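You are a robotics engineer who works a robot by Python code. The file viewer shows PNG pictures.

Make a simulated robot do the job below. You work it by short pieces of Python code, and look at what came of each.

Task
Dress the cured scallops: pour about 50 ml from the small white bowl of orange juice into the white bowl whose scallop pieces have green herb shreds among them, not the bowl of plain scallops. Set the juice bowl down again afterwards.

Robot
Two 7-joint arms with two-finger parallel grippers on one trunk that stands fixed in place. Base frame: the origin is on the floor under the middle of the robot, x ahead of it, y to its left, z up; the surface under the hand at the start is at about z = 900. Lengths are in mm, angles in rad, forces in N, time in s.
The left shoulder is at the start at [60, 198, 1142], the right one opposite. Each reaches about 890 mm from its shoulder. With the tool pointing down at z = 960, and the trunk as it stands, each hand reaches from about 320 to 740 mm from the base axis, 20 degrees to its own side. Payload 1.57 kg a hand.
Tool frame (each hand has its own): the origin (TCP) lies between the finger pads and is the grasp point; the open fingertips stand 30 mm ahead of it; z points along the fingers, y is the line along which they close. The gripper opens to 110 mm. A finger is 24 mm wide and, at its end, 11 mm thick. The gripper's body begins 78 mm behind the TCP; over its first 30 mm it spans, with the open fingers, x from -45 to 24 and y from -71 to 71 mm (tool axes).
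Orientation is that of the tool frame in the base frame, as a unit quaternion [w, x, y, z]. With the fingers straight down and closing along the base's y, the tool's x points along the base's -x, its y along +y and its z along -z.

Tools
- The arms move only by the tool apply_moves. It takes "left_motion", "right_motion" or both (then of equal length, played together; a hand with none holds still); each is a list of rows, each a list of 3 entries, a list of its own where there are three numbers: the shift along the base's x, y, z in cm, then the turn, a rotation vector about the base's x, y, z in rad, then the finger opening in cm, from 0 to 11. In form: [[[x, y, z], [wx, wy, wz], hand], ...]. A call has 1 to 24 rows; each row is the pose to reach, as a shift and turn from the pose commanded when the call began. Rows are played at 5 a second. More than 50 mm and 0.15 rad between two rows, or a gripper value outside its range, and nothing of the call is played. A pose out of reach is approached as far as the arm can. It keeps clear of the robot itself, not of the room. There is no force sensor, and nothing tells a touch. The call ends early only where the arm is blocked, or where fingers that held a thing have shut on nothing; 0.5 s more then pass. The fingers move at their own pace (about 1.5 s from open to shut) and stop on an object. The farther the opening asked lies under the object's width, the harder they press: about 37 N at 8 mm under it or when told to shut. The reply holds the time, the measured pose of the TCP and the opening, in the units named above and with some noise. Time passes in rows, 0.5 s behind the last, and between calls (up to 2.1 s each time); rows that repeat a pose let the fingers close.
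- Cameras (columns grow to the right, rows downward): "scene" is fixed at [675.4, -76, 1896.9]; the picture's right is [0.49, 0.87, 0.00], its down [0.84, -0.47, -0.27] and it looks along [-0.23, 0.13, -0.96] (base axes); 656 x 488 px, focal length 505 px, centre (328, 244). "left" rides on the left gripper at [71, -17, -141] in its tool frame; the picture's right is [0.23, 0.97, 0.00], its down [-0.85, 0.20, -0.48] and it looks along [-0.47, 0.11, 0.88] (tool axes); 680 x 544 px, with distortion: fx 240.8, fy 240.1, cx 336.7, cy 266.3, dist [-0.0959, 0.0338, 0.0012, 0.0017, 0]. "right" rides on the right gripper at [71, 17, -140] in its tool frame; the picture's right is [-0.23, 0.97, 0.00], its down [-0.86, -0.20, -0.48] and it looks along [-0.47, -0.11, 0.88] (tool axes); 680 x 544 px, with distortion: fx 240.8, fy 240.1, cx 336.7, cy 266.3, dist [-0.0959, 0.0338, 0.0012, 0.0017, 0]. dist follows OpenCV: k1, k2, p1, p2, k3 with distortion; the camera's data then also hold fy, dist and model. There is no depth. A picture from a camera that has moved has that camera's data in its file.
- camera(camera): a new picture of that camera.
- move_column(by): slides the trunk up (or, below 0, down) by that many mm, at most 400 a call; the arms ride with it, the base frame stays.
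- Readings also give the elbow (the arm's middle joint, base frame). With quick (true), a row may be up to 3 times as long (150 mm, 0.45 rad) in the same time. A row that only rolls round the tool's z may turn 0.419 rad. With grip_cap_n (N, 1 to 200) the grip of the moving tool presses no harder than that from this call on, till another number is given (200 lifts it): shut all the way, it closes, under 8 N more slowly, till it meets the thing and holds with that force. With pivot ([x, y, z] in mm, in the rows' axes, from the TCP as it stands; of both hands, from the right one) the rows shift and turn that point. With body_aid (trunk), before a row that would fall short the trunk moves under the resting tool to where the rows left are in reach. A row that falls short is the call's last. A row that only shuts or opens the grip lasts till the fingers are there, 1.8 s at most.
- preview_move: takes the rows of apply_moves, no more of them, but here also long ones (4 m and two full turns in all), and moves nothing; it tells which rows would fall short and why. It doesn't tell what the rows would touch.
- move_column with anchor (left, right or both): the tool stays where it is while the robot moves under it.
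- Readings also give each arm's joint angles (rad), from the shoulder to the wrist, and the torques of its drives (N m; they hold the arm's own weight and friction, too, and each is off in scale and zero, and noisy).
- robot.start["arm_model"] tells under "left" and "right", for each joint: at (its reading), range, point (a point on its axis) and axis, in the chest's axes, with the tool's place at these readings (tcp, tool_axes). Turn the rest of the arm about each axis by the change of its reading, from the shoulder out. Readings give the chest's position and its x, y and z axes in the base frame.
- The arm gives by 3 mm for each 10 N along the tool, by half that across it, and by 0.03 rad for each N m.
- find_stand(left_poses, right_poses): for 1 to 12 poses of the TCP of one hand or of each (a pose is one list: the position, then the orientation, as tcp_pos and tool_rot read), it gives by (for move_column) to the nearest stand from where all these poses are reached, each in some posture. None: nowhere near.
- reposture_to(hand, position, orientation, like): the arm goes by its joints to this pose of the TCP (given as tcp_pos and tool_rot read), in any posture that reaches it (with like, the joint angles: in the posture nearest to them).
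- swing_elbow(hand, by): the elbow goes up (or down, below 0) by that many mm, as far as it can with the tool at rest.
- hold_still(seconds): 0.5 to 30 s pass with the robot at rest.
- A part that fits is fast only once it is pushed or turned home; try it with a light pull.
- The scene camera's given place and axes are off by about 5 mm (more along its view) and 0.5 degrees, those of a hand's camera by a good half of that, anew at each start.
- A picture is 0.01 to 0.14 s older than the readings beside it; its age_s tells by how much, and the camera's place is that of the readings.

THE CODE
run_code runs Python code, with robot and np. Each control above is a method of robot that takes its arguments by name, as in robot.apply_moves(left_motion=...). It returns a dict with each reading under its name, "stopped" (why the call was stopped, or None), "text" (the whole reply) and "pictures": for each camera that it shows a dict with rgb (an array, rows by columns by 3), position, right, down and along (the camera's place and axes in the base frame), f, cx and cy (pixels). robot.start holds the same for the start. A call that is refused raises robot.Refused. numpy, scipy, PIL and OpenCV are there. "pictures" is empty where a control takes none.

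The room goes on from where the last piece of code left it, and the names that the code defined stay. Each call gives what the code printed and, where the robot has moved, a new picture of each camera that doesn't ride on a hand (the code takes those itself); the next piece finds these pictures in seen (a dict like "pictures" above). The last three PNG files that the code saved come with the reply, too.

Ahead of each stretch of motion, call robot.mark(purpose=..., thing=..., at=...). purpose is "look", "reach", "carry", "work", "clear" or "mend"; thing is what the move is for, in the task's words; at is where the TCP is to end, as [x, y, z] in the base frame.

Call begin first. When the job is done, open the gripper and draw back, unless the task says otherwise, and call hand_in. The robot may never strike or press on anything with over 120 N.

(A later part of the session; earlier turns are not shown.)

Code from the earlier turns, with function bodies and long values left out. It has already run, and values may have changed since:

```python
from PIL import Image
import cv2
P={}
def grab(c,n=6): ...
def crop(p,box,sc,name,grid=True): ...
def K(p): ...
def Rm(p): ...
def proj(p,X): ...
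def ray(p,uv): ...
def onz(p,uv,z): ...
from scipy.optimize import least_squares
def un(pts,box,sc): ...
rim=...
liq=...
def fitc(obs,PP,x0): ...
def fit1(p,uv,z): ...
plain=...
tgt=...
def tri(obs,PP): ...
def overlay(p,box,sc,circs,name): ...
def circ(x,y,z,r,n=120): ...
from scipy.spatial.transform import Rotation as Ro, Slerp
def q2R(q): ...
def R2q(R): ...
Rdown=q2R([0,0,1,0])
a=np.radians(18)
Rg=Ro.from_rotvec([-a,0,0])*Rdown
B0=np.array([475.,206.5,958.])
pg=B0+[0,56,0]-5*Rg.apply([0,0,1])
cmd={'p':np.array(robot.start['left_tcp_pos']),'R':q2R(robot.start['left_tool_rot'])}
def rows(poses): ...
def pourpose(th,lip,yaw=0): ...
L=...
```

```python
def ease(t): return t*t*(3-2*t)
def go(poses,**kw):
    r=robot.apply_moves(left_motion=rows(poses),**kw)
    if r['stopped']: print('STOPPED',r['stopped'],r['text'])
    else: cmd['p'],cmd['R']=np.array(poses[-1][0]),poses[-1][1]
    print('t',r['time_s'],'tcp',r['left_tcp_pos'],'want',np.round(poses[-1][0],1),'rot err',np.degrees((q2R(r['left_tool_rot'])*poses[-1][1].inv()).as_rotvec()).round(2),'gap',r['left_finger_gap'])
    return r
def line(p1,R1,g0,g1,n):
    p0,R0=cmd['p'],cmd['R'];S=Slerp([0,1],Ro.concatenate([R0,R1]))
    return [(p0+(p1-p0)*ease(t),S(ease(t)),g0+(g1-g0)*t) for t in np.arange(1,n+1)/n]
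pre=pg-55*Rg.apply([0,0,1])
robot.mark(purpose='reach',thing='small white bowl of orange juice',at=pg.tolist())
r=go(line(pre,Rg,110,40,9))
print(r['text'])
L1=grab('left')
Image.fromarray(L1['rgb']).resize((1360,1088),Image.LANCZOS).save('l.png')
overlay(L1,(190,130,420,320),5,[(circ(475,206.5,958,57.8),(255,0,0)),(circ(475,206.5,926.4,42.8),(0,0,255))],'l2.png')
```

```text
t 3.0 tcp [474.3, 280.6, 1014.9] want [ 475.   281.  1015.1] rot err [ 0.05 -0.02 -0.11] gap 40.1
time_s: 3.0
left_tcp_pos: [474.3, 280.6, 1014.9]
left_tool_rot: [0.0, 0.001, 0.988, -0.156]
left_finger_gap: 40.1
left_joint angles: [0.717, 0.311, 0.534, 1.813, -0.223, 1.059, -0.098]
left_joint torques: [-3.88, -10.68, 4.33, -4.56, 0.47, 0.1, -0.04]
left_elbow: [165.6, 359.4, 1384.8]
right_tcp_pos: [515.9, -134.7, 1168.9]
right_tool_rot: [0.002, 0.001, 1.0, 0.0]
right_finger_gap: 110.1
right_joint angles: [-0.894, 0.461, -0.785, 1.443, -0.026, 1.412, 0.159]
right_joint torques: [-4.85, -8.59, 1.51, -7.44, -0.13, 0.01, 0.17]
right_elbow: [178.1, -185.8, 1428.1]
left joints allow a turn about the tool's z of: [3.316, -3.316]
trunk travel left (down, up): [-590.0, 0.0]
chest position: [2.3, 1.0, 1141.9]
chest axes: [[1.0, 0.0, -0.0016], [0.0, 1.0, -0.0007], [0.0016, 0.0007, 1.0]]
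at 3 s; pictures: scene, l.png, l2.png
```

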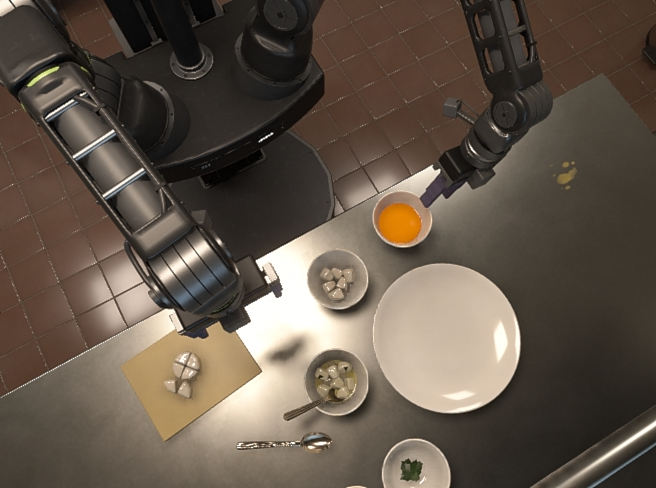

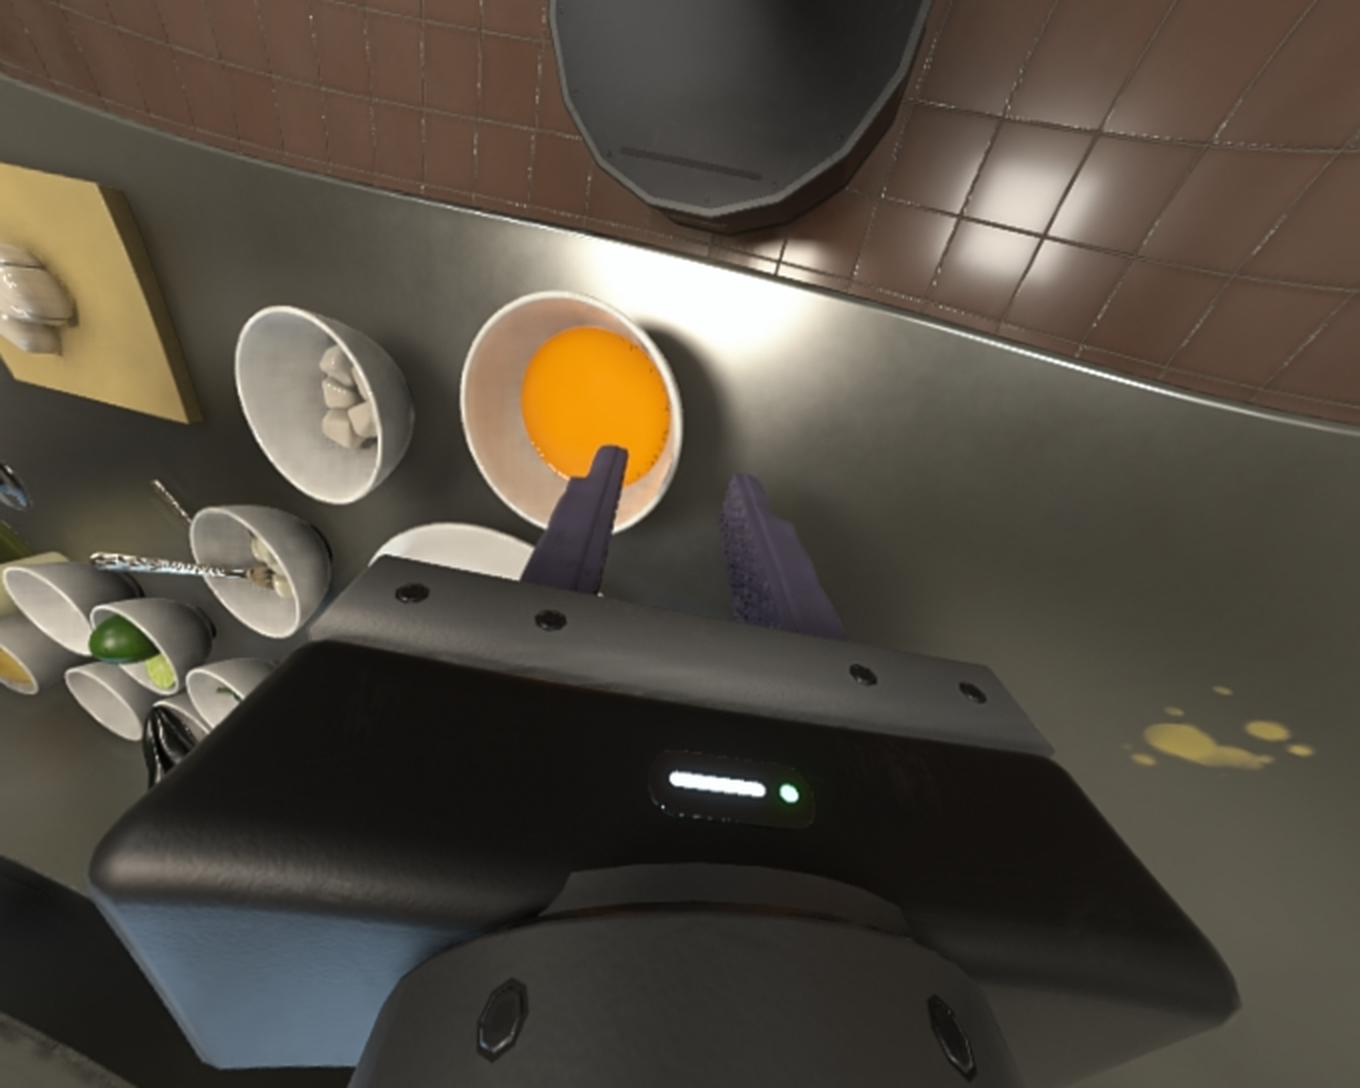

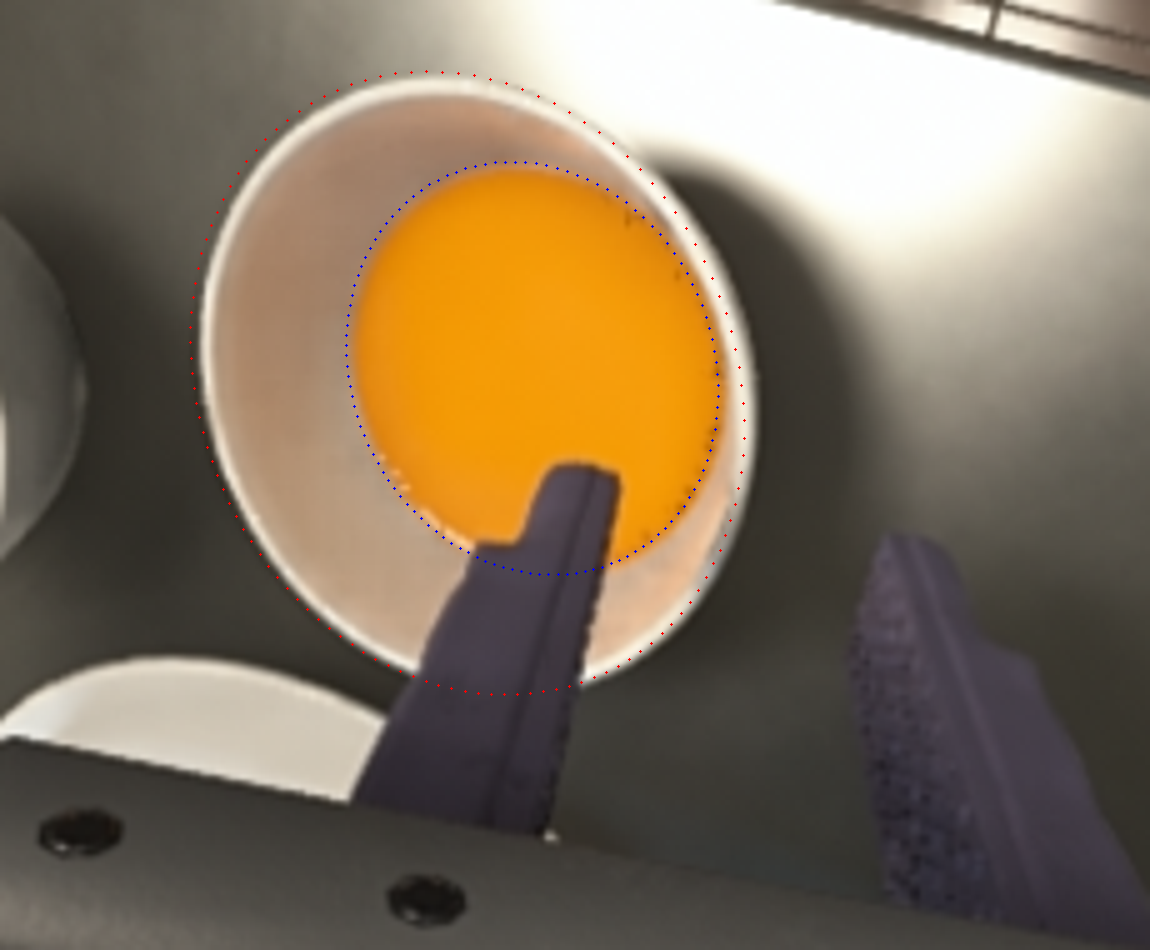

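```python
P['l1']=L1
rim['l1']=un([(440,75),(198,340),(760,410),(590,686),(410,677),(280,140),(660,178),(715,260),(700,605),(270,565),(555,100),(220,460)],(190,130),5)
liq['l1']=un([(515,166),(350,345),(724,380),(400,215),(660,230),(675,520),(615,569),(400,485),(465,545)],(190,130),5)
for ks in (['left','l1'],['right','l1'],['scene','left','right','l1']):
    print(ks,fitc({k:rim[k] for k in ks},P,[475,204,950,55]),fitc({k:liq[k] for k in ks},P,[475,204,920,40]))
for z in (955,957,959): print(z,fit1(L1,rim['l1'],z),z-32,fit1(L1,liq['l1'],z-32))
Rt=q2R(r['left_tool_rot']);pt=np.array(r['left_tcp_pos'])
def fing(g):
    pts=[]
    for s in (-1,1):
        for z in np.arange(-30,31,3):
            for x in (-12,12): pts.append([x,s*g/2,z])
        for x in np.arange(-12,13,3): pts.append([x,s*g/2,30])
    return np.array(pts)
overlay(L1,(250,200,440,330),6,[(pt+Rt.apply(fing(40.1)),(0,255,0))],'l2.png')
crop(L1,(85,145,215,325),8,'l.png')
```

```text
['left', 'l1'] (array([476.1, 208.4, 957.7,  58.2]), np.float64(0.83)) (array([475.4, 208.2, 927.9,  42.6]), np.float64(1.14))
['right', 'l1'] (array([474.2, 207.7, 957.1,  58.1]), np.float64(0.96)) (array([473.4, 207.4, 926.1,  42.5]), np.float64(1.12))
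['scene', 'left', 'right', 'l1'] (array([475.5, 207. , 956.5,  58.6]), np.float64(1.78)) (array([475.2, 206.6, 925. ,  43.3]), np.float64(1.94))
955 (array([476.2, 207.1,  58.9]), np.float64(0.37)) 923 (array([475.8, 206.3,  43.2]), np.float64(0.54))
957 (array([475.4, 208.1,  58.3]), np.float64(0.37)) 925 (array([475.2, 207.2,  42.8]), np.float64(0.53))
959 (array([474.7, 209.2,  57.7]), np.float64(0.37)) 927 (array([474.5, 208.1,  42.4]), np.float64(0.53))
at 3 s; pictures: l2.png, l.png
```

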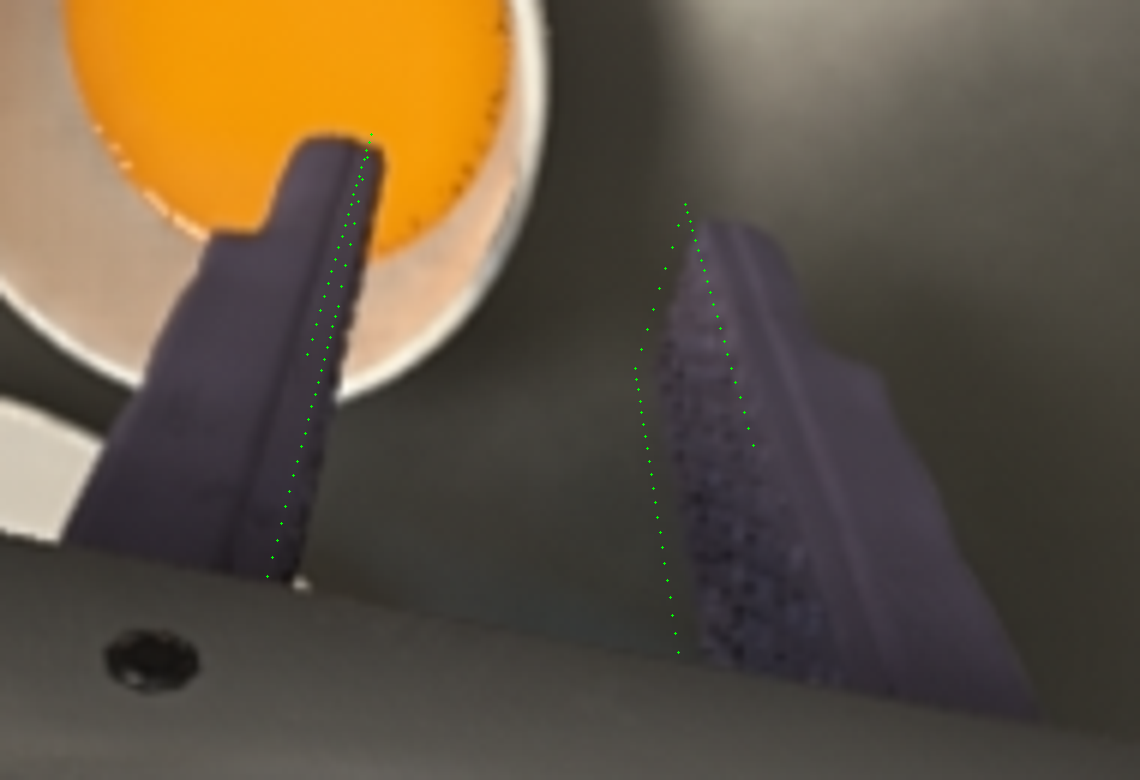

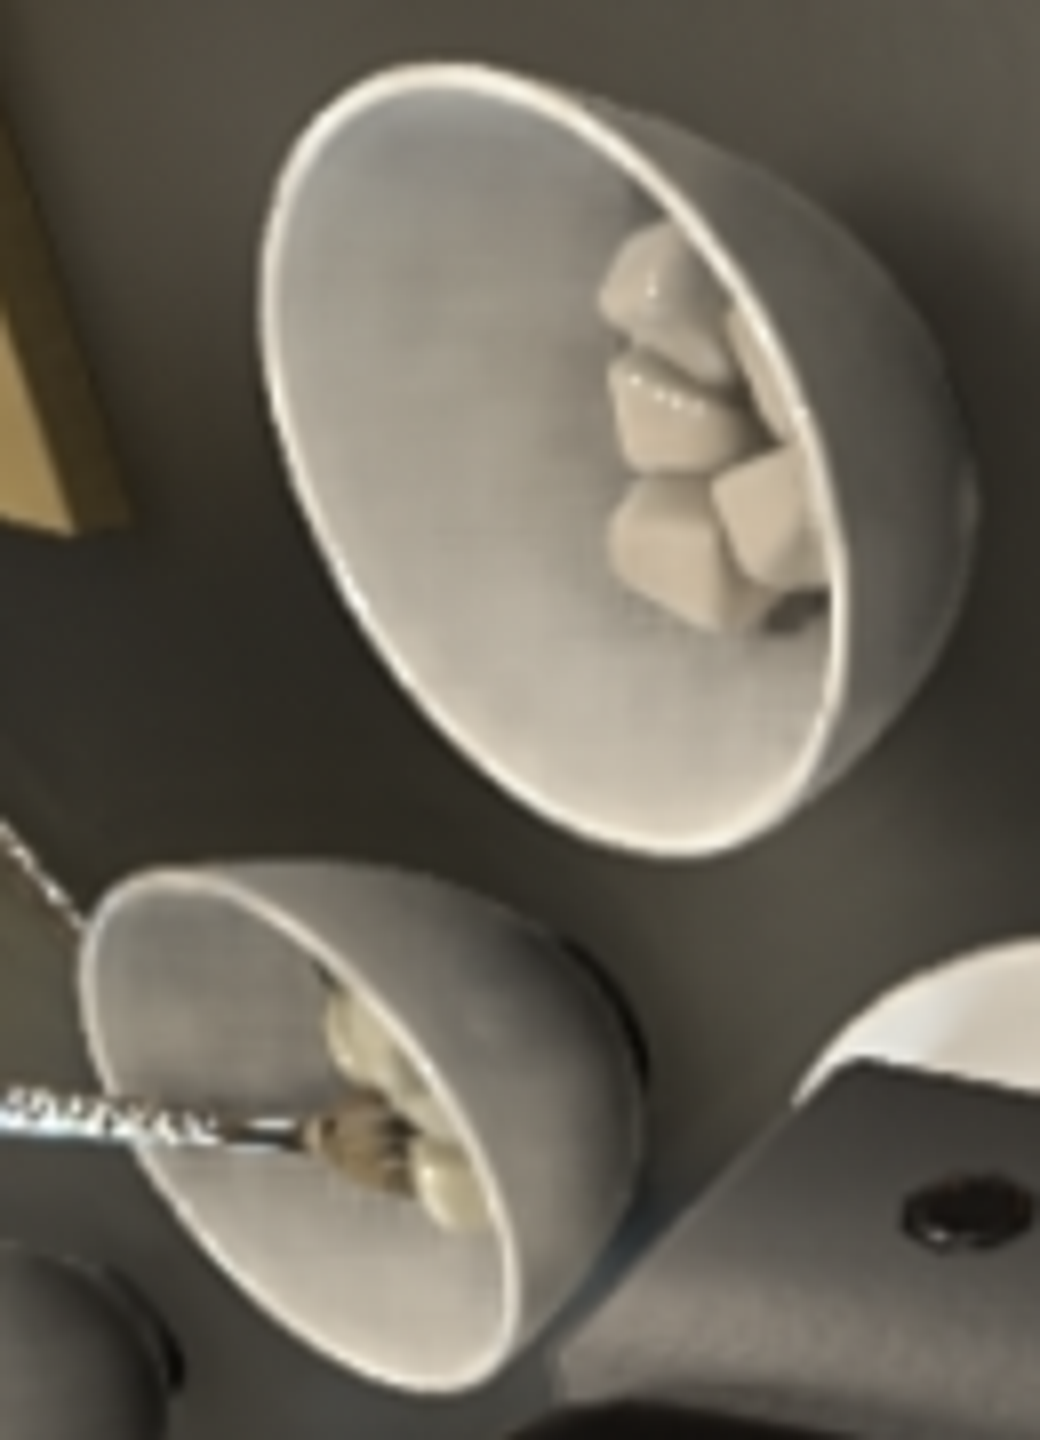

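```python
b=(85,145)
plain['l1']=un([(445,60),(256,300),(310,120),(580,105),(720,250),(820,440),(850,610),(795,805),(680,860),(500,785),(345,610)],b,8)
tgt['l1']=un([(170,867),(78,980),(100,905),(300,925),(440,1075),(522,1290),(495,1372),(440,1396),(280,1320),(150,1180)],b,8)
for ks in (['left','l1'],['right','l1'],['scene','l1'],['scene','left','right','l1']):
    print(ks,fitc({k:plain[k] for k in ks},P,[517,38,957,58]),fitc({k:tgt[k] for k in ks},P,[679,-57,957,58]))
cp=fit1(L1,plain['l1'],957.5);ct=fit1(L1,tgt['l1'],957.5);print(cp,ct)
sp=un([(620,105),(690,135),(760,180),(830,240),(900,320),(945,385),(975,460),(980,510),(965,590),(925,675),(880,740),(840,780)],b,8)
st=un([(240,862),(310,859),(380,868),(450,888),(520,920),(570,955),(615,1015),(640,1090),(632,1180),(595,1260),(550,1320)],b,8)
sf=un([(575,940),(620,990),(648,1050),(650,1090)],b,8)
sj=un([(300,340),(230,408),(160,495),(110,585),(85,680),(97,760),(130,825),(175,872)],(520,20),7)
for z in np.arange(898,959,4):
    o=[]
    for p,s_,c in ((L1,sp,cp[0]),(L1,st,ct[0]),(L1,sf,ct[0]),(P['right'],sj,fit1(P['right'],rim['right'],957.5)[0])):
        X=onz(p,s_,z);d=np.hypot(X[:,0]-c[0],X[:,1]-c[1]);h=len(d)//2;o.append((round(d[:h].min(),1),round(d[h:].min(),1)))
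    print(z,[tuple(map(float,x)) for x in o])
```

```text
['left', 'l1'] (array([517.7,  38.5, 956.4,  58.9]), np.float64(0.98)) (array([681.3, -59.2, 955.5,  59.9]), np.float64(1.65))
['right', 'l1'] (array([514.5,  40.3, 958. ,  58.4]), np.float64(1.49)) (array([674.1, -53.7, 958.8,  59.5]), np.float64(2.08))
['scene', 'l1'] (array([518.4,  35. , 953.8,  59.6]), np.float64(0.48)) (array([681. , -60.5, 955. ,  59.6]), np.float64(1.03))
['scene', 'left', 'right', 'l1'] (array([516.8,  38.1, 956.4,  58.9]), np.float64(2.39)) (array([679.2, -57.8, 956.4,  59.9]), np.float64(3.01))
(array([516.3,  40. ,  58.6]), np.float64(0.58)) (array([677.6, -55.8,  59.4]), np.float64(1.04))
898 [(21.5, 24.2), (25.0, 16.6), (23.2, 23.7), (28.2, 28.1)]
902 [(25.3, 28.2), (26.7, 23.5), (29.6, 28.2), (30.9, 30.9)]
906 [(28.7, 32.2), (30.1, 30.1), (35.5, 33.2), (33.6, 33.7)]
910 [(32.3, 36.2), (34.7, 35.7), (41.7, 38.8), (36.4, 36.5)]
914 [(36.1, 40.1), (39.0, 39.3), (48.1, 44.8), (39.2, 39.4)]
918 [(39.7, 43.1), (42.1, 42.3), (54.7, 51.1), (42.0, 41.9)]
922 [(42.7, 45.9), (46.0, 46.4), (61.3, 57.5), (44.8, 44.3)]
926 [(46.0, 47.8), (48.1, 48.4), (67.9, 64.0), (47.3, 46.8)]
930 [(48.6, 50.1), (51.2, 49.6), (74.6, 70.6), (49.6, 48.9)]
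934 [(51.3, 52.2), (52.4, 52.0), (81.3, 77.3), (51.6, 50.8)]
938 [(53.2, 53.7), (54.6, 54.5), (88.1, 84.0), (53.3, 52.7)]
942 [(54.5, 55.2), (55.1, 54.7), (94.8, 90.8), (54.9, 54.1)]
946 [(56.1, 56.3), (56.3, 56.2), (101.6, 97.6), (56.7, 55.7)]
950 [(58.1, 58.0), (58.7, 58.9), (108.4, 104.4), (58.7, 57.5)]
954 [(60.5, 60.0), (62.1, 62.7), (115.2, 111.2), (60.7, 59.3)]
958 [(63.2, 62.4), (66.5, 67.2), (122.0, 118.1), (62.8, 61.3)]
at 3 s; pictures: none, as the robot has not moved
```

```python
a=np.radians(16); Rg=Ro.from_rotvec([-a,0,0])*Rdown
B0=np.array([475.3,206.4,957.5])
pg=B0+[0,56.3,0]-5*Rg.apply([0,0,1])
robot.mark(purpose='reach',thing='small white bowl of orange juice',at=pg.tolist())
ps=line(pg,Rg,40,22,6)+[(pg,Rg,0)]
r=go(ps)
print(r['left_joint torques'])
L2=grab('left');R2=grab('right',3)
overlay(L2,(150,130,420,330),5,[(circ(475.3,208.4,957.5,58),(255,0,0)),(circ(475,207.7,926,42.6),(0,0,255))],'l2.png')
overlay(R2,(520,0,680,165),6,[(circ(473,206.6,958,57.8),(255,0,0)),(circ(472.3,206.6,926.4,42.6),(0,0,255))],'r.png')
```

```text
t 5.5 tcp [474.9, 260.8, 964.1] want [475.3 264.1 962.3] rot err [-0.8  -0.03 -0.23] gap 5.4
[-2.48, -9.42, 3.35, -4.46, -0.62, -0.19, -0.04]
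at 5 s; pictures: scene, l2.png, r.png
```

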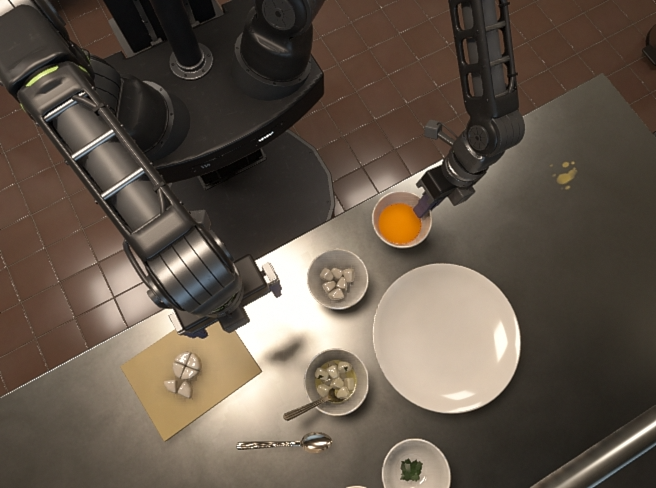

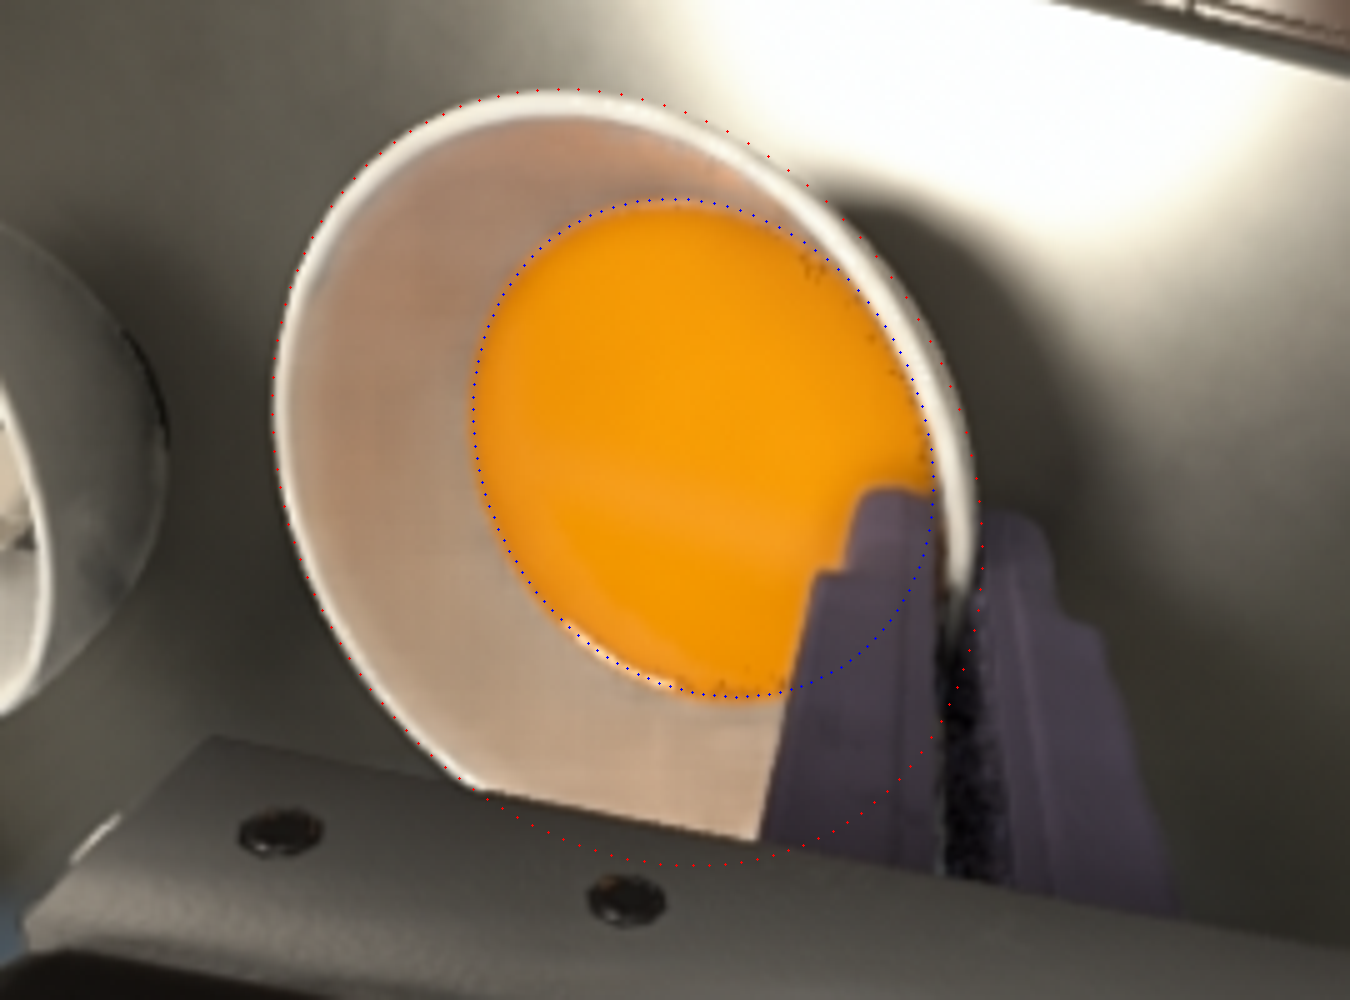

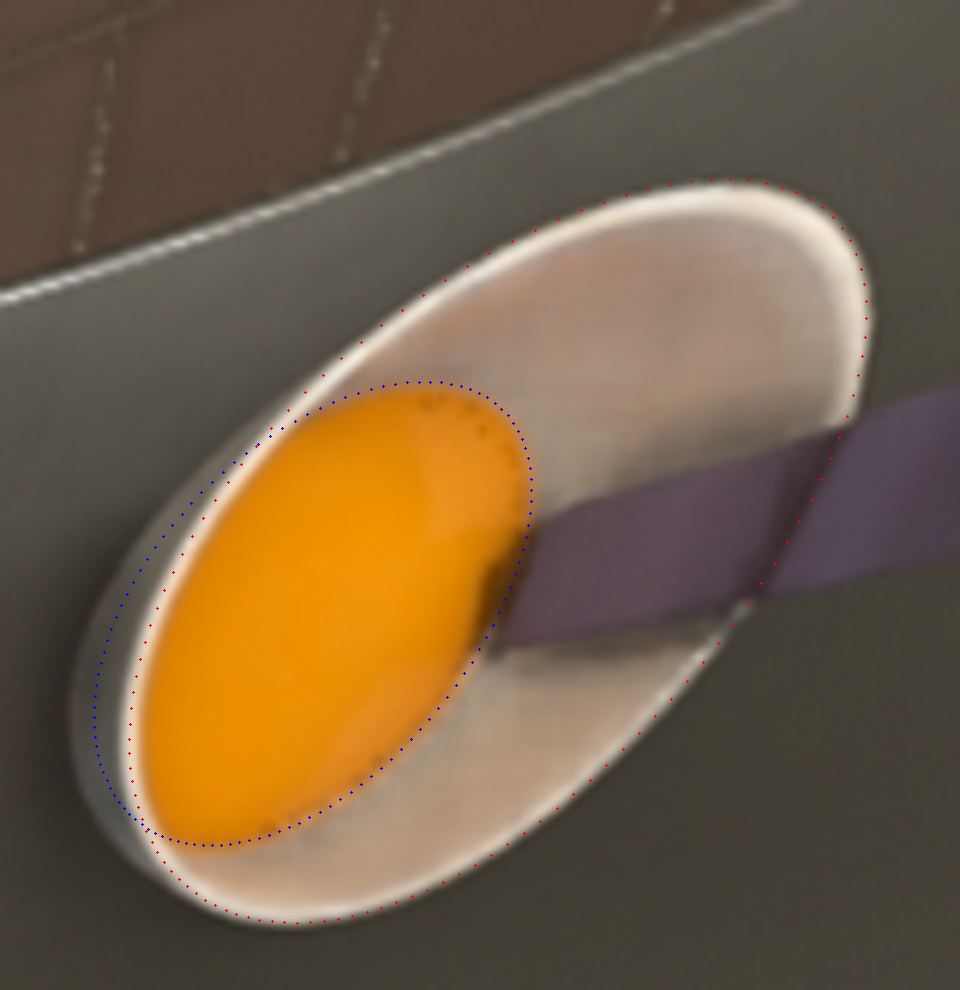

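```python
pgrip=np.array(r['left_tcp_pos']);Rgrip=q2R(r['left_tool_rot'])
up=pg+[25,-15,95]
robot.mark(purpose='carry',thing='small white bowl of orange juice',at=[719,5,1043])
ps=[(pg+np.array([25*ease(t)**3,-15*ease(t)**3,95*ease(t)]),Rg,0) for t in np.arange(1,9)/8]
r=go(ps)
print(r['left_joint torques'])
L3=grab('left');R3=grab('right',3);S3=grab('scene',3);r3=r
crop(L3,(180,130,380,320),6,'l2.png');crop(R3,(440,0,680,200),4,'r.png')
```

```text
t 7.4 tcp [500.4, 248.4, 1057.9] want [ 500.3  249.1 1057.3] rot err [ 0.26 -0.13 -0.1 ] gap 5.0
[-4.35, -11.44, 5.14, -5.6, 0.79, -0.1, -0.1]
at 7 s; pictures: scene, l2.png, r.png
```

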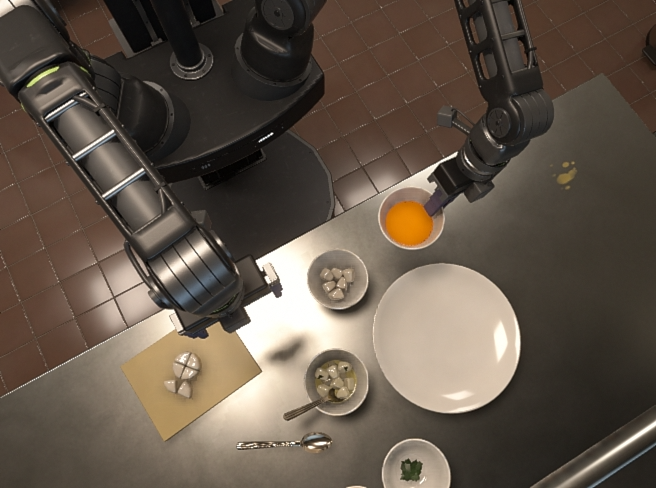

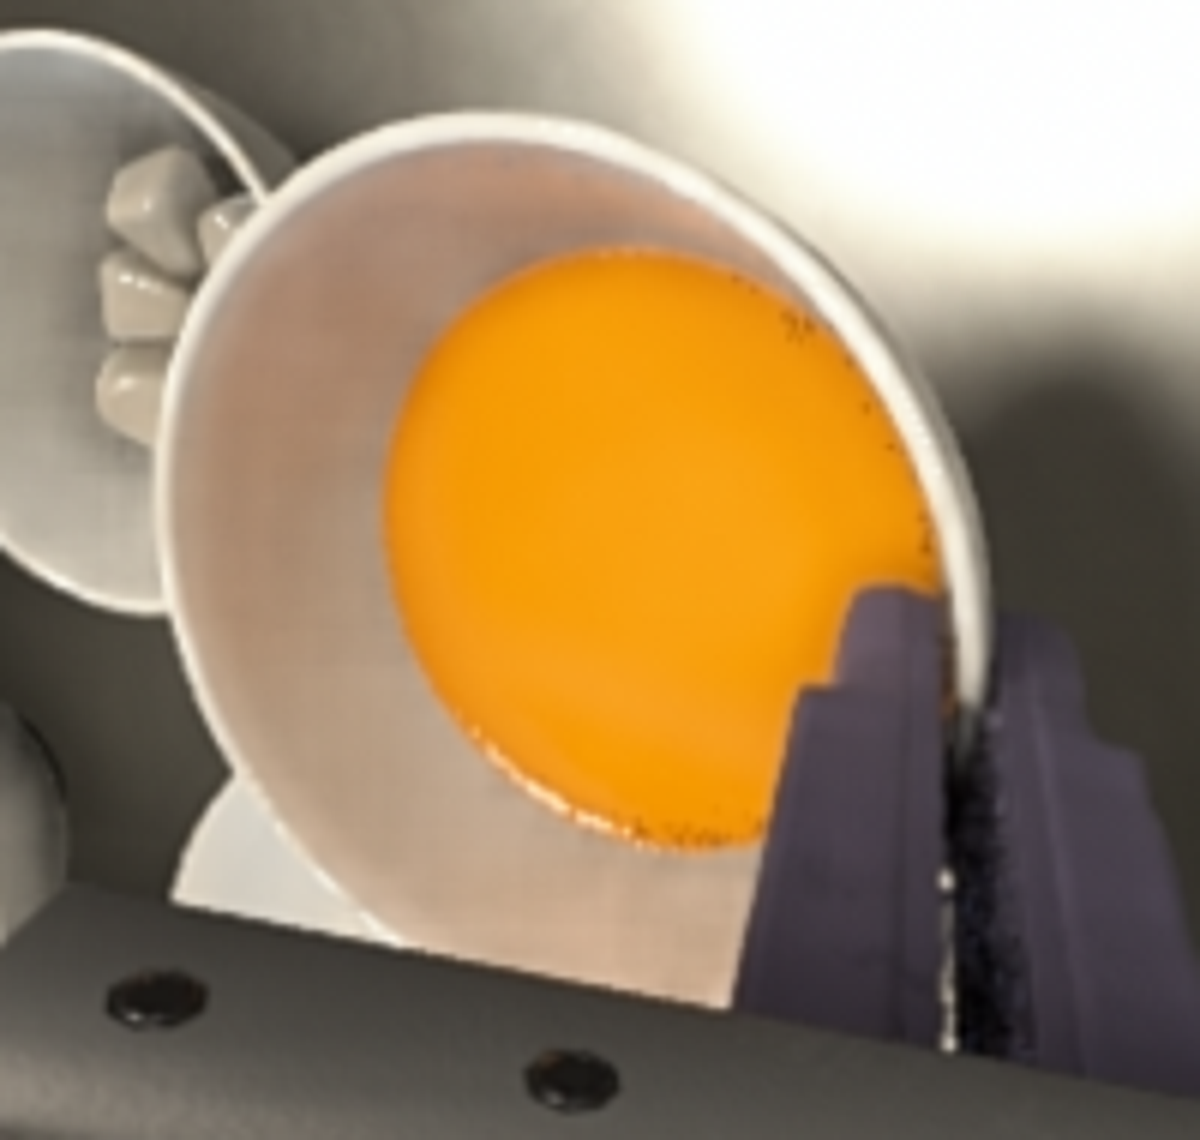

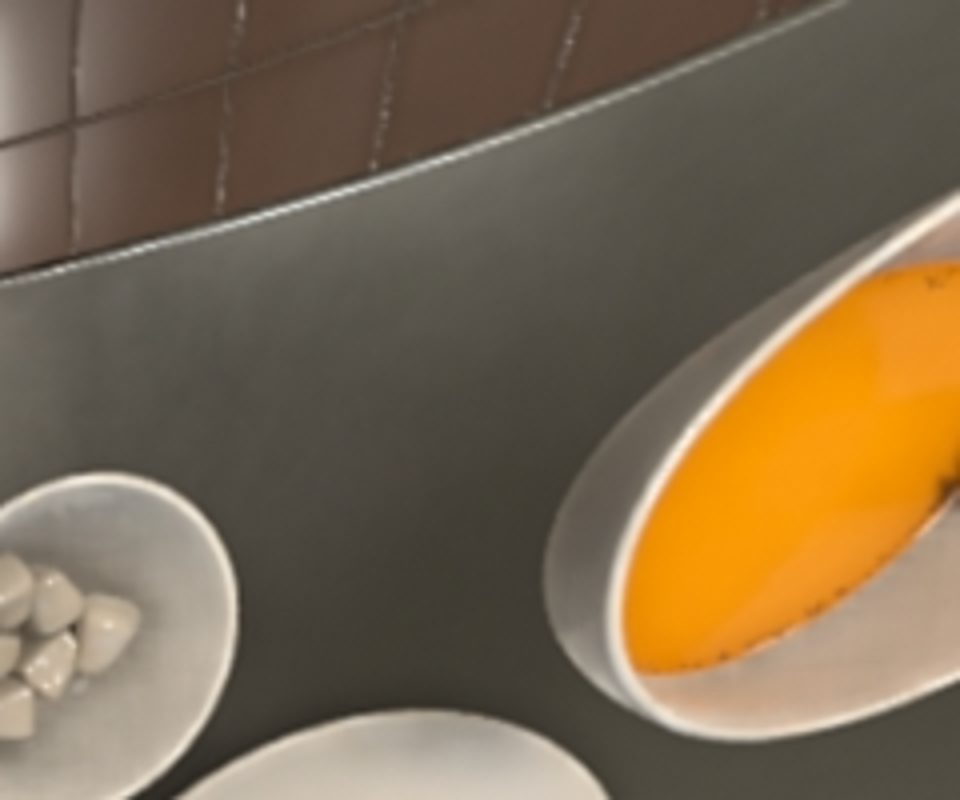

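```python
b=(180,130)
ro3=un([(490,110),(380,128),(280,182),(200,295),(160,420),(152,500),(168,620),(232,772),(300,868),(365,935),(600,125),(700,170),(790,240),(870,335),(940,460),(980,570),(990,650)],b,6)
ri3=un([(490,142),(390,158),(300,205),(220,305),(180,420),(170,510),(186,620),(248,770),(320,868),(400,943),(600,160),(700,207),(780,273),(850,352),(915,470),(948,580),(958,660)],b,6)
def basis(n):
    n=n/np.linalg.norm(n);u=np.cross([0,1,0],n);u/=np.linalg.norm(u);return u,np.cross(n,u),n
def onplane(p,uv,c,n):
    v=ray(p,uv);return p['position']+v*(((c-p['position'])@n)/(v@n))[:,None]
def raydist(p,uv,c,n,R):
    # signed distance between rays and circle
    u,w,n=basis(n);A=np.linspace(0,2*np.pi,1440,endpoint=False)
    C=c+R*(np.outer(np.cos(A),u)+np.outer(np.sin(A),w))-p['position']
    v=ray(p,uv);d=np.sqrt(np.maximum((C**2).sum(1)[None]-(v@C.T)**2,0)).min(1)
    s=np.sign(np.linalg.norm(onplane(p,uv,c,n)-c,axis=1)-R);return d*s
RM=56.2
def fitrim(p,ro,ri,c0,n0):
    u,w,n0=basis(np.array(n0,float))
    def f(x):
        n=n0+x[3]*u+x[4]*w
        return np.r_[raydist(p,ro,x[:3],n,RM)-x[5],raydist(p,ri,x[:3],n,RM)+x[5]]
    s=least_squares(f,np.r_[c0,0,0,1.8],x_scale=[1,1,1,.02,.02,1],diff_step=None);n=n0+s.x[3]*u+s.x[4]*w
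    return s.x[:3],n/np.linalg.norm(n),s.x[5],np.std(s.fun)
c3,n3,t3,e=fitrim(L3,ro3,ri3,B0+[25,-15,92],[0,0,1]);print(c3,n3,np.degrees(np.arccos(n3[2])),t3,e)
# check RM on the standing bowl
def f(x): return np.r_[[*raydist(P['l1'],rim['l1'],x[:3],np.array([0,0,1.]),x[3])-t3,*raydist(P['left'],rim['left'],x[:3],np.array([0,0,1.]),x[3])-t3]]
print(least_squares(f,[475,208,957.5,56]).x)
def juice_edge(p,box=None,thr=0.72):
    im=cv2.resize(p['rgb'],None,fx=4,fy=4,interpolation=cv2.INTER_CUBIC).astype(float)
    sat=(im[...,0]-im[...,2])/(im[...,0]+1)
    m=((sat>thr)&(im[...,0]>120)).astype(np.uint8)
    if box is not None:
        mm=np.zeros_like(m);mm[box[1]*4:box[3]*4,box[0]*4:box[2]*4]=1;m*=mm
    cs,_=cv2.findContours(m,cv2.RETR_EXTERNAL,cv2.CHAIN_APPROX_NONE)
    c=max(cs,key=cv2.contourArea)[:,0,:];return (c[::6]+.5)/4
e3=juice_edge(L3,(180,130,380,320))
q=(e3-np.array(b))*6
e3=e3[(q[:,0]<740)|((q[:,1]<300)&(q[:,0]<780))]
def rh(p,uv,z,c,n):
    X=onz(p,uv,z)-c;h=X@n;return np.linalg.norm(X-np.outer(h,n),axis=1),h
for dz in (-33,-32,-31,-30,-29,-28,-27):
    rr,h=rh(L3,e3,c3[2]+dz,c3,n3);res=rr-0.58*(h-dz);print(dz,res.mean().round(2),res.std().round(2))
```

```text
[ 501.16743368  196.08674889 1053.00277643] [ 0.00647286 -0.06982194  0.99753847] 4.0209558904083895 1.3598689484792361 0.30653699957690134
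[475.82009636 208.6383544  957.99253681  56.68128118]
-33 42.2 0.74
-32 41.73 0.56
-31 41.27 0.58
-30 40.81 0.79
-29 40.36 1.09
-28 39.92 1.42
-27 39.48 1.77
at 7 s; pictures: none, as the robot has not moved
```

```python
from scipy.interpolate import PchipInterpolator as PC
RM=56.6
c3,n3,t3,e=fitrim(L3,ro3,ri3,c3,n3);print(c3,n3)
# h measured from the rim's mid line (z about 957)
hi=np.array([-52,-50,-47,-43,-39,-35,-31.6,-27,-23,-19,-15,-11,0]);ri=np.array([16,24,30.2,35,38,40.5,42.3,45.3,47.6,49.5,51.1,52.4,55.2])
prof=PC(hi,ri)
def vol(prof,h0,th,d):
    # volume under the plane: -x*sin(th)+h*cos(th)<=d   (x toward the lip), d = level above the rim centre
    h=np.linspace(h0,0,600);rr=prof(h);th=np.radians(max(th,1e-3))
    x=np.clip((h*np.cos(th)-d)/np.sin(th)/rr,-1,1)
    return np.trapezoid(rr**2*(np.arccos(x)-x*np.sqrt(1-x*x)),h)/1000
print('V0',vol(prof,-52,0,-31.6))
for th in range(30,72,3): print(th,round(vol(prof,-52,th,-55.5*np.sin(np.radians(th))+.8),1),round(vol(prof,-52,th,-55.5*np.sin(np.radians(th))+2.8),1))
# bowl frame in tool frame (camera offset of 2.2 mm taken out)
Rt=q2R(r3['left_tool_rot']);pt=np.array(r3['left_tcp_pos'])
c_t=Rt.inv().apply(c3-pt)-[0,2.2,0];n_t=Rt.inv().apply(n3);print(c_t,n_t)
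Rl=Ro.from_rotvec([-np.radians(19.8),0,0])*Rdown
print(Rl.apply(n_t),Rl.apply(c_t))
cl=Rl.apply(c_t)
def pourpose(th,lip):
    Rr=Ro.from_rotvec([0,-np.radians(th),0])
    return np.array(lip,float)-Rr.apply(cl+[-56.6,0,0]),Rr*Rl
ho=np.array([-58,-52,-47,-43,-39,-35,-31,-27,-23,-19,-15,-11,0,1.5]);ro=np.array([27,30,35,39,42,44.7,47,49.2,51.3,53,54.5,55.8,58,57])
hh=np.linspace(-58,1.5,30);surf=np.vstack([circ(0,0,h,np.interp(h,ho,ro),72) for h in hh])
from scipy.spatial import cKDTree
T=np.array([679.,-58,957.5])
obst=cKDTree(circ(*T,57,200));spoon=cKDTree(np.linspace([700,-80,930],[689,-168,993],40));plb=cKDTree(circ(517,38,958,58,100))
def clear(th,lip):
    X=Ro.from_rotvec([0,-np.radians(th),0]).apply(surf+[56.6,0,0])+lip
    return [round(o.query(X)[0].min(),1) for o in (obst,spoon,plb)]
for th,z in ((20,1020),(25,1012),(38,1000),(45,994),(52,989),(58,985),(62,983)): print(th,z,clear(th,[680,-56,z]))
```

```text
[ 501.67435188  195.54563231 1051.98260234] [ 0.00649916 -0.06994805  0.99752946]
V0 77.59325016351164
30 104.7 118.7
33 87.7 101.0
36 72.4 84.8
39 58.9 70.3
42 47.2 57.6
45 37.2 46.6
48 28.6 37.1
51 21.4 29.0
54 15.4 22.1
57 10.5 16.3
60 6.6 11.6
63 3.8 7.8
66 1.9 5.0
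69 0.8 3.1
[ -1.35120692 -51.46363627  20.0372686 ] [-0.00886701 -0.33794038 -0.94112575]
[8.86701141e-03 8.33376845e-04 9.99960340e-01] [  1.35120692 -55.20852836  -1.41999557]
20 1020 [np.float64(19.5), np.float64(52.4), np.float64(138.0)]
25 1012 [np.float64(15.1), np.float64(49.6), np.float64(134.6)]
38 1000 [np.float64(15.3), np.float64(47.2), np.float64(130.2)]
45 994 [np.float64(17.5), np.float64(45.3), np.float64(128.2)]
52 989 [np.float64(20.1), np.float64(43.8), np.float64(126.3)]
58 985 [np.float64(21.5), np.float64(42.4), np.float64(124.8)]
62 983 [np.float64(22.8), np.float64(41.8), np.float64(123.8)]
at 7 s; pictures: none, as the robot has not moved
```

```python
lipT=np.array([681.,-57,1012])
p1,R1=pourpose(26,lipT)
p0,R0=cmd['p'].copy(),cmd['R']
ps=[];N=19
for t in np.arange(1,N+1)/N:
    s=ease(t);k=ease(np.clip((t-.45)/.55,0,1));lv=ease(min(1,t/.4))
    R=Ro.from_rotvec([0,-np.radians(26*k),0])*Ro.from_rotvec([-np.radians(16+3.8*lv),0,0])*Rdown
    p=p0+(p1-p0)*[s,s,k]
    ps.append((p,R,0))
    X=p+(R*Rl.inv()).apply(surf+cl)
    print([round(float(o.query(X)[0].min())) for o in (obst,spoon,plb)],end=' ')
pv=robot.preview_move(left_motion=rows(ps))['text'];print(pv)
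if 'every row is in reach' in pv:
    robot.mark(purpose='carry',thing='small white bowl of orange juice',at=p1.tolist())
    r=go(ps);r4=r
    L4=grab('left');R4=grab('right',4);S4=grab('scene',4)
    crop(L4,(120,60,400,330),4,'l2.png');crop(R4,(320,160,560,330),4,'r.png');crop(S4,(270,320,410,470),7,'s.png')
```

```text
[210, 301, 78] [203, 294, 74] [192, 283, 67] [177, 268, 58] [160, 251, 50] [142, 231, 44] [121, 210, 41] [100, 188, 41] [80, 166, 42] [59, 144, 47] [42, 122, 58] [34, 101, 70] [29, 83, 83] [26, 70, 96] [24, 61, 109] [22, 56, 120] [19, 53, 128] [17, 51, 134] [16, 50, 136] every row is in reach
t 12.1 tcp [729.7, -3.1, 1036.8] want [ 730.    -1.8 1037.5] rot err [ 0.26 -0.15  0.17] gap 5.3
at 13 s; pictures: scene, l2.png, r.png, s.png
```

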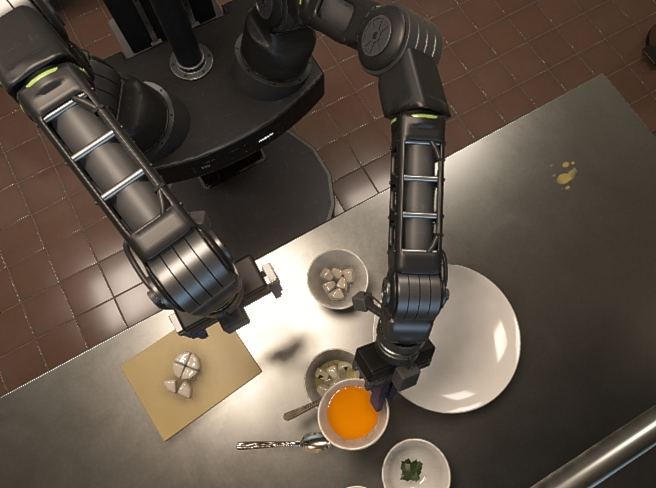

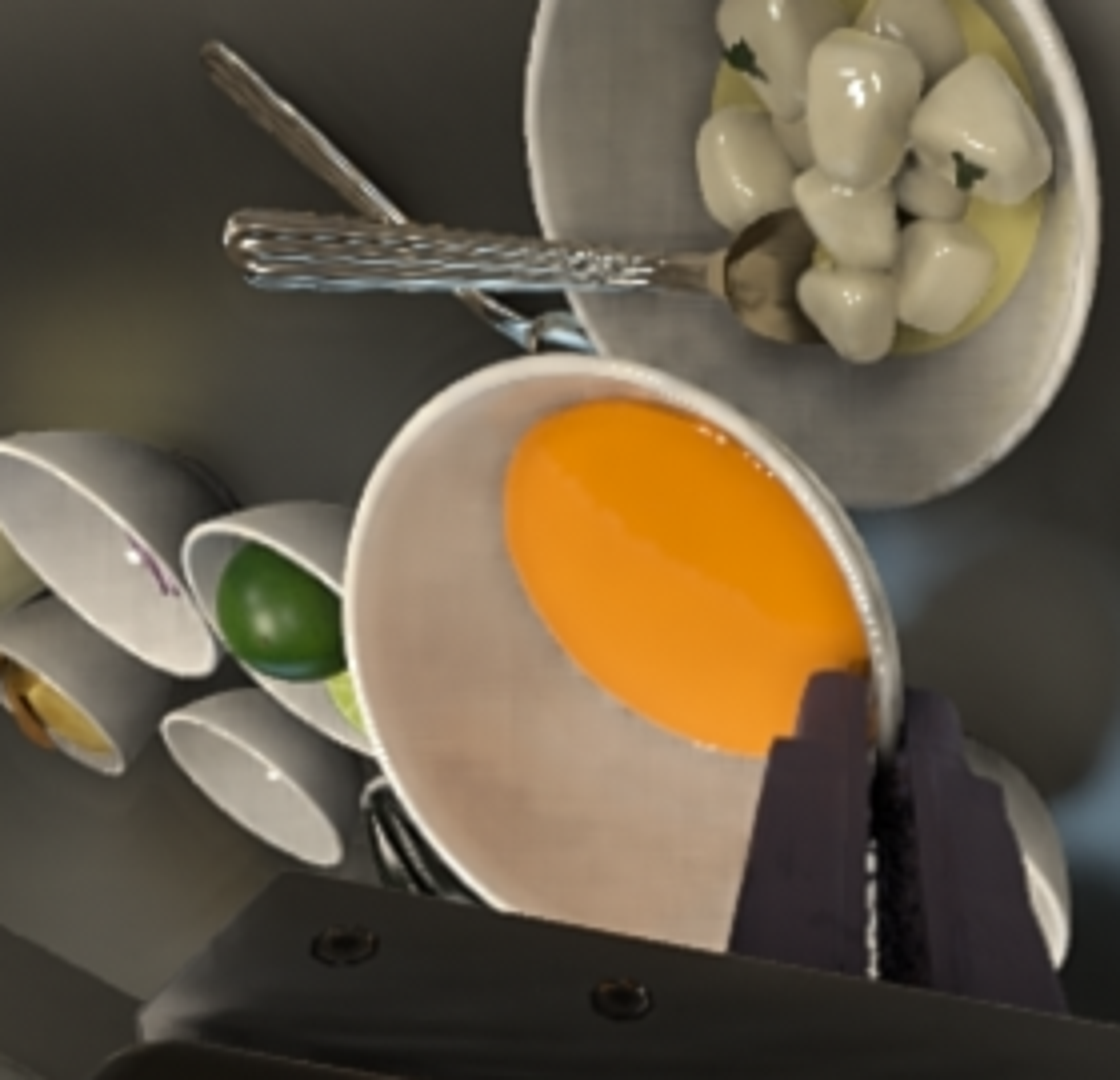

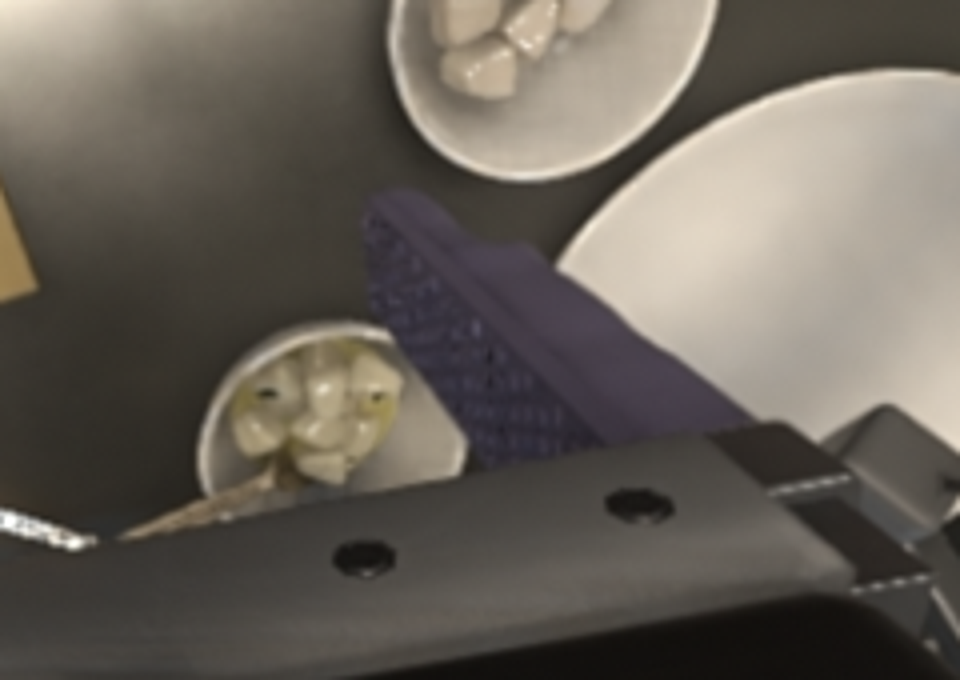

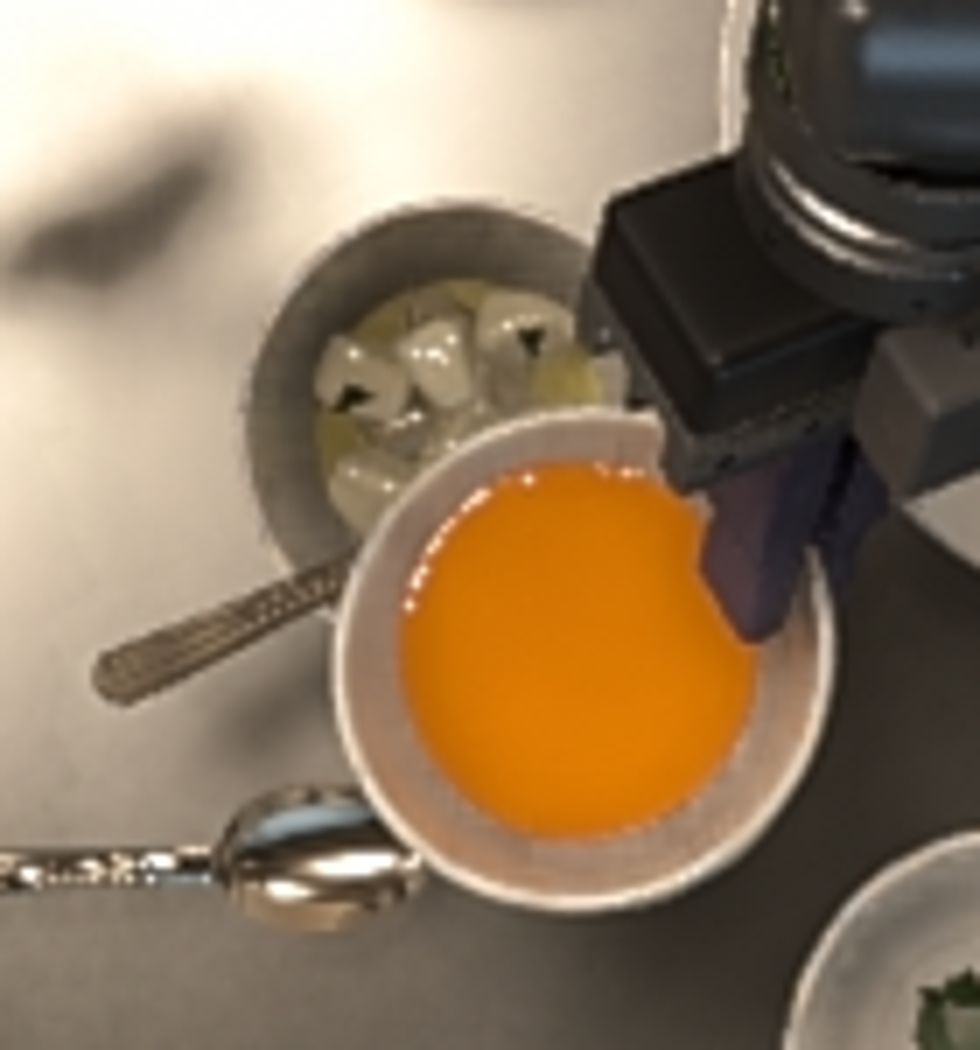

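```python
def carry_pose(p,pref=L3,c=c3,n=n3):
    return p['position']+Rm(p).T@(Rm(pref)@(c-pref['position'])),Rm(p).T@(Rm(pref)@n)
def ring(c,n,R,N=150):
    u,w,n=basis(n);A=np.linspace(0,2*np.pi,N,endpoint=False);return c+R*(np.outer(np.cos(A),u)+np.outer(np.sin(A),w))
def outline(prof,c,n,z,h0=-52):
    u,w,n=basis(n);h=np.linspace(h0,2,800);out=[]
    for A in np.linspace(0,2*np.pi,180,endpoint=False):
        X=c+np.outer(h,n)+np.outer(prof(h),np.cos(A)*u+np.sin(A)*w);i=np.where(np.diff(np.sign(X[:,2]-z)))[0]
        out+=[X[j] for j in i]
    return np.array(out)
c4,n4=carry_pose(L4);th4=np.degrees(np.arccos(n4[2]/np.linalg.norm(n4)));print(c4,n4,th4)
def vis(p,e,c,n):
    k=(raydist(p,e,c,n,RM)<-2.8)&~((e[:,0]>304)&(e[:,1]>222));return e[k]
e4=vis(L4,juice_edge(L4,(200,140,345,280)),c4,n4)
e3=vis(L3,juice_edge(L3,(200,140,345,280)),c3,n3)
def pres(prof,rr,h):
    hh=np.linspace(prof.x[0],3,400);C=np.r_[np.c_[np.linspace(0,prof(hh[0]),60)[:-1],np.full(59,hh[0])],np.c_[prof(hh),hh]]
    d,i=cKDTree(C).query(np.c_[rr,h]);i=np.clip(i,1,len(C)-2);t=C[i+1]-C[i-1];t/=np.linalg.norm(t,axis=1)[:,None]
    return (rr-C[i,0])*t[:,1]-(h-C[i,1])*t[:,0]
def level(p,e,c,n,prof):
    s=least_squares(lambda x:pres(prof,*rh(p,e,c[2]+x[0],c,n)),[-35.]);return s.x[0],np.std(s.fun),np.mean(s.fun)
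d3=level(L3,e3,c3,n3,prof);d4=level(L4,e4,c4,n4,prof);print(d3,vol(prof,-52,4,d3[0]),d4,vol(prof,-52,th4,d4[0]))
rr,h=rh(L4,e4,c4[2]+d4[0],c4,n4);print(np.c_[h,rr,prof(h)][::5].round(1))
overlay(L4,(180,130,380,320),6,[(ring(c4,n4,RM),(255,0,0)),(outline(prof,c4,n4,c4[2]+d4[0]),(0,0,255))],'l2.png')
overlay(S4,(300,360,400,460),10,[(ring(c4+[2,-4,0],n4,RM),(255,0,0)),(outline(prof,c4+[2,-4,0],n4,c4[2]+d4[0]),(0,0,255))],'s.png')
crop(L4,(230,0,420,200),5,'l.png')
```

```text
[ 730.59149093  -55.61038271 1034.50633325] [-0.43494366 -0.00574959  0.90051688] 25.782193626874545
(np.float64(-32.17127475086052), np.float64(0.4574813881983838), np.float64(-0.03262166969103567)) 74.52060172132857 (np.float64(-33.76909223406038), np.float64(0.8772673826391261), np.float64(-0.1772587389879572)) 62.3298722576309
[[-13.4  51.2  51.7]
 [-14.6  50.7  51.3]
 [-16.4  50.3  50.6]
 [-19.5  49.6  49.3]
 [-22.9  48.2  47.6]
 [-26.3  46.5  45.7]
 [-29.8  45.2  43.5]
 [-33.2  43.   41.5]
 [-36.5  40.5  39.6]
 [-39.8  37.4  37.4]
 [-43.1  34.8  34.9]
 [-45.8  31.6  31.9]
 [-47.4  27.9  29.6]
 [-48.5  25.4  27.5]
 [-49.1  24.1  26.4]
 [-48.9  24.1  26.7]
 [-14.   49.7  51.5]
 [-12.8  51.1  51.8]
 [-12.8  51.3  51.8]
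 [-13.3  51.2  51.7]]
at 13 s; pictures: l2.png, s.png, l.png
```

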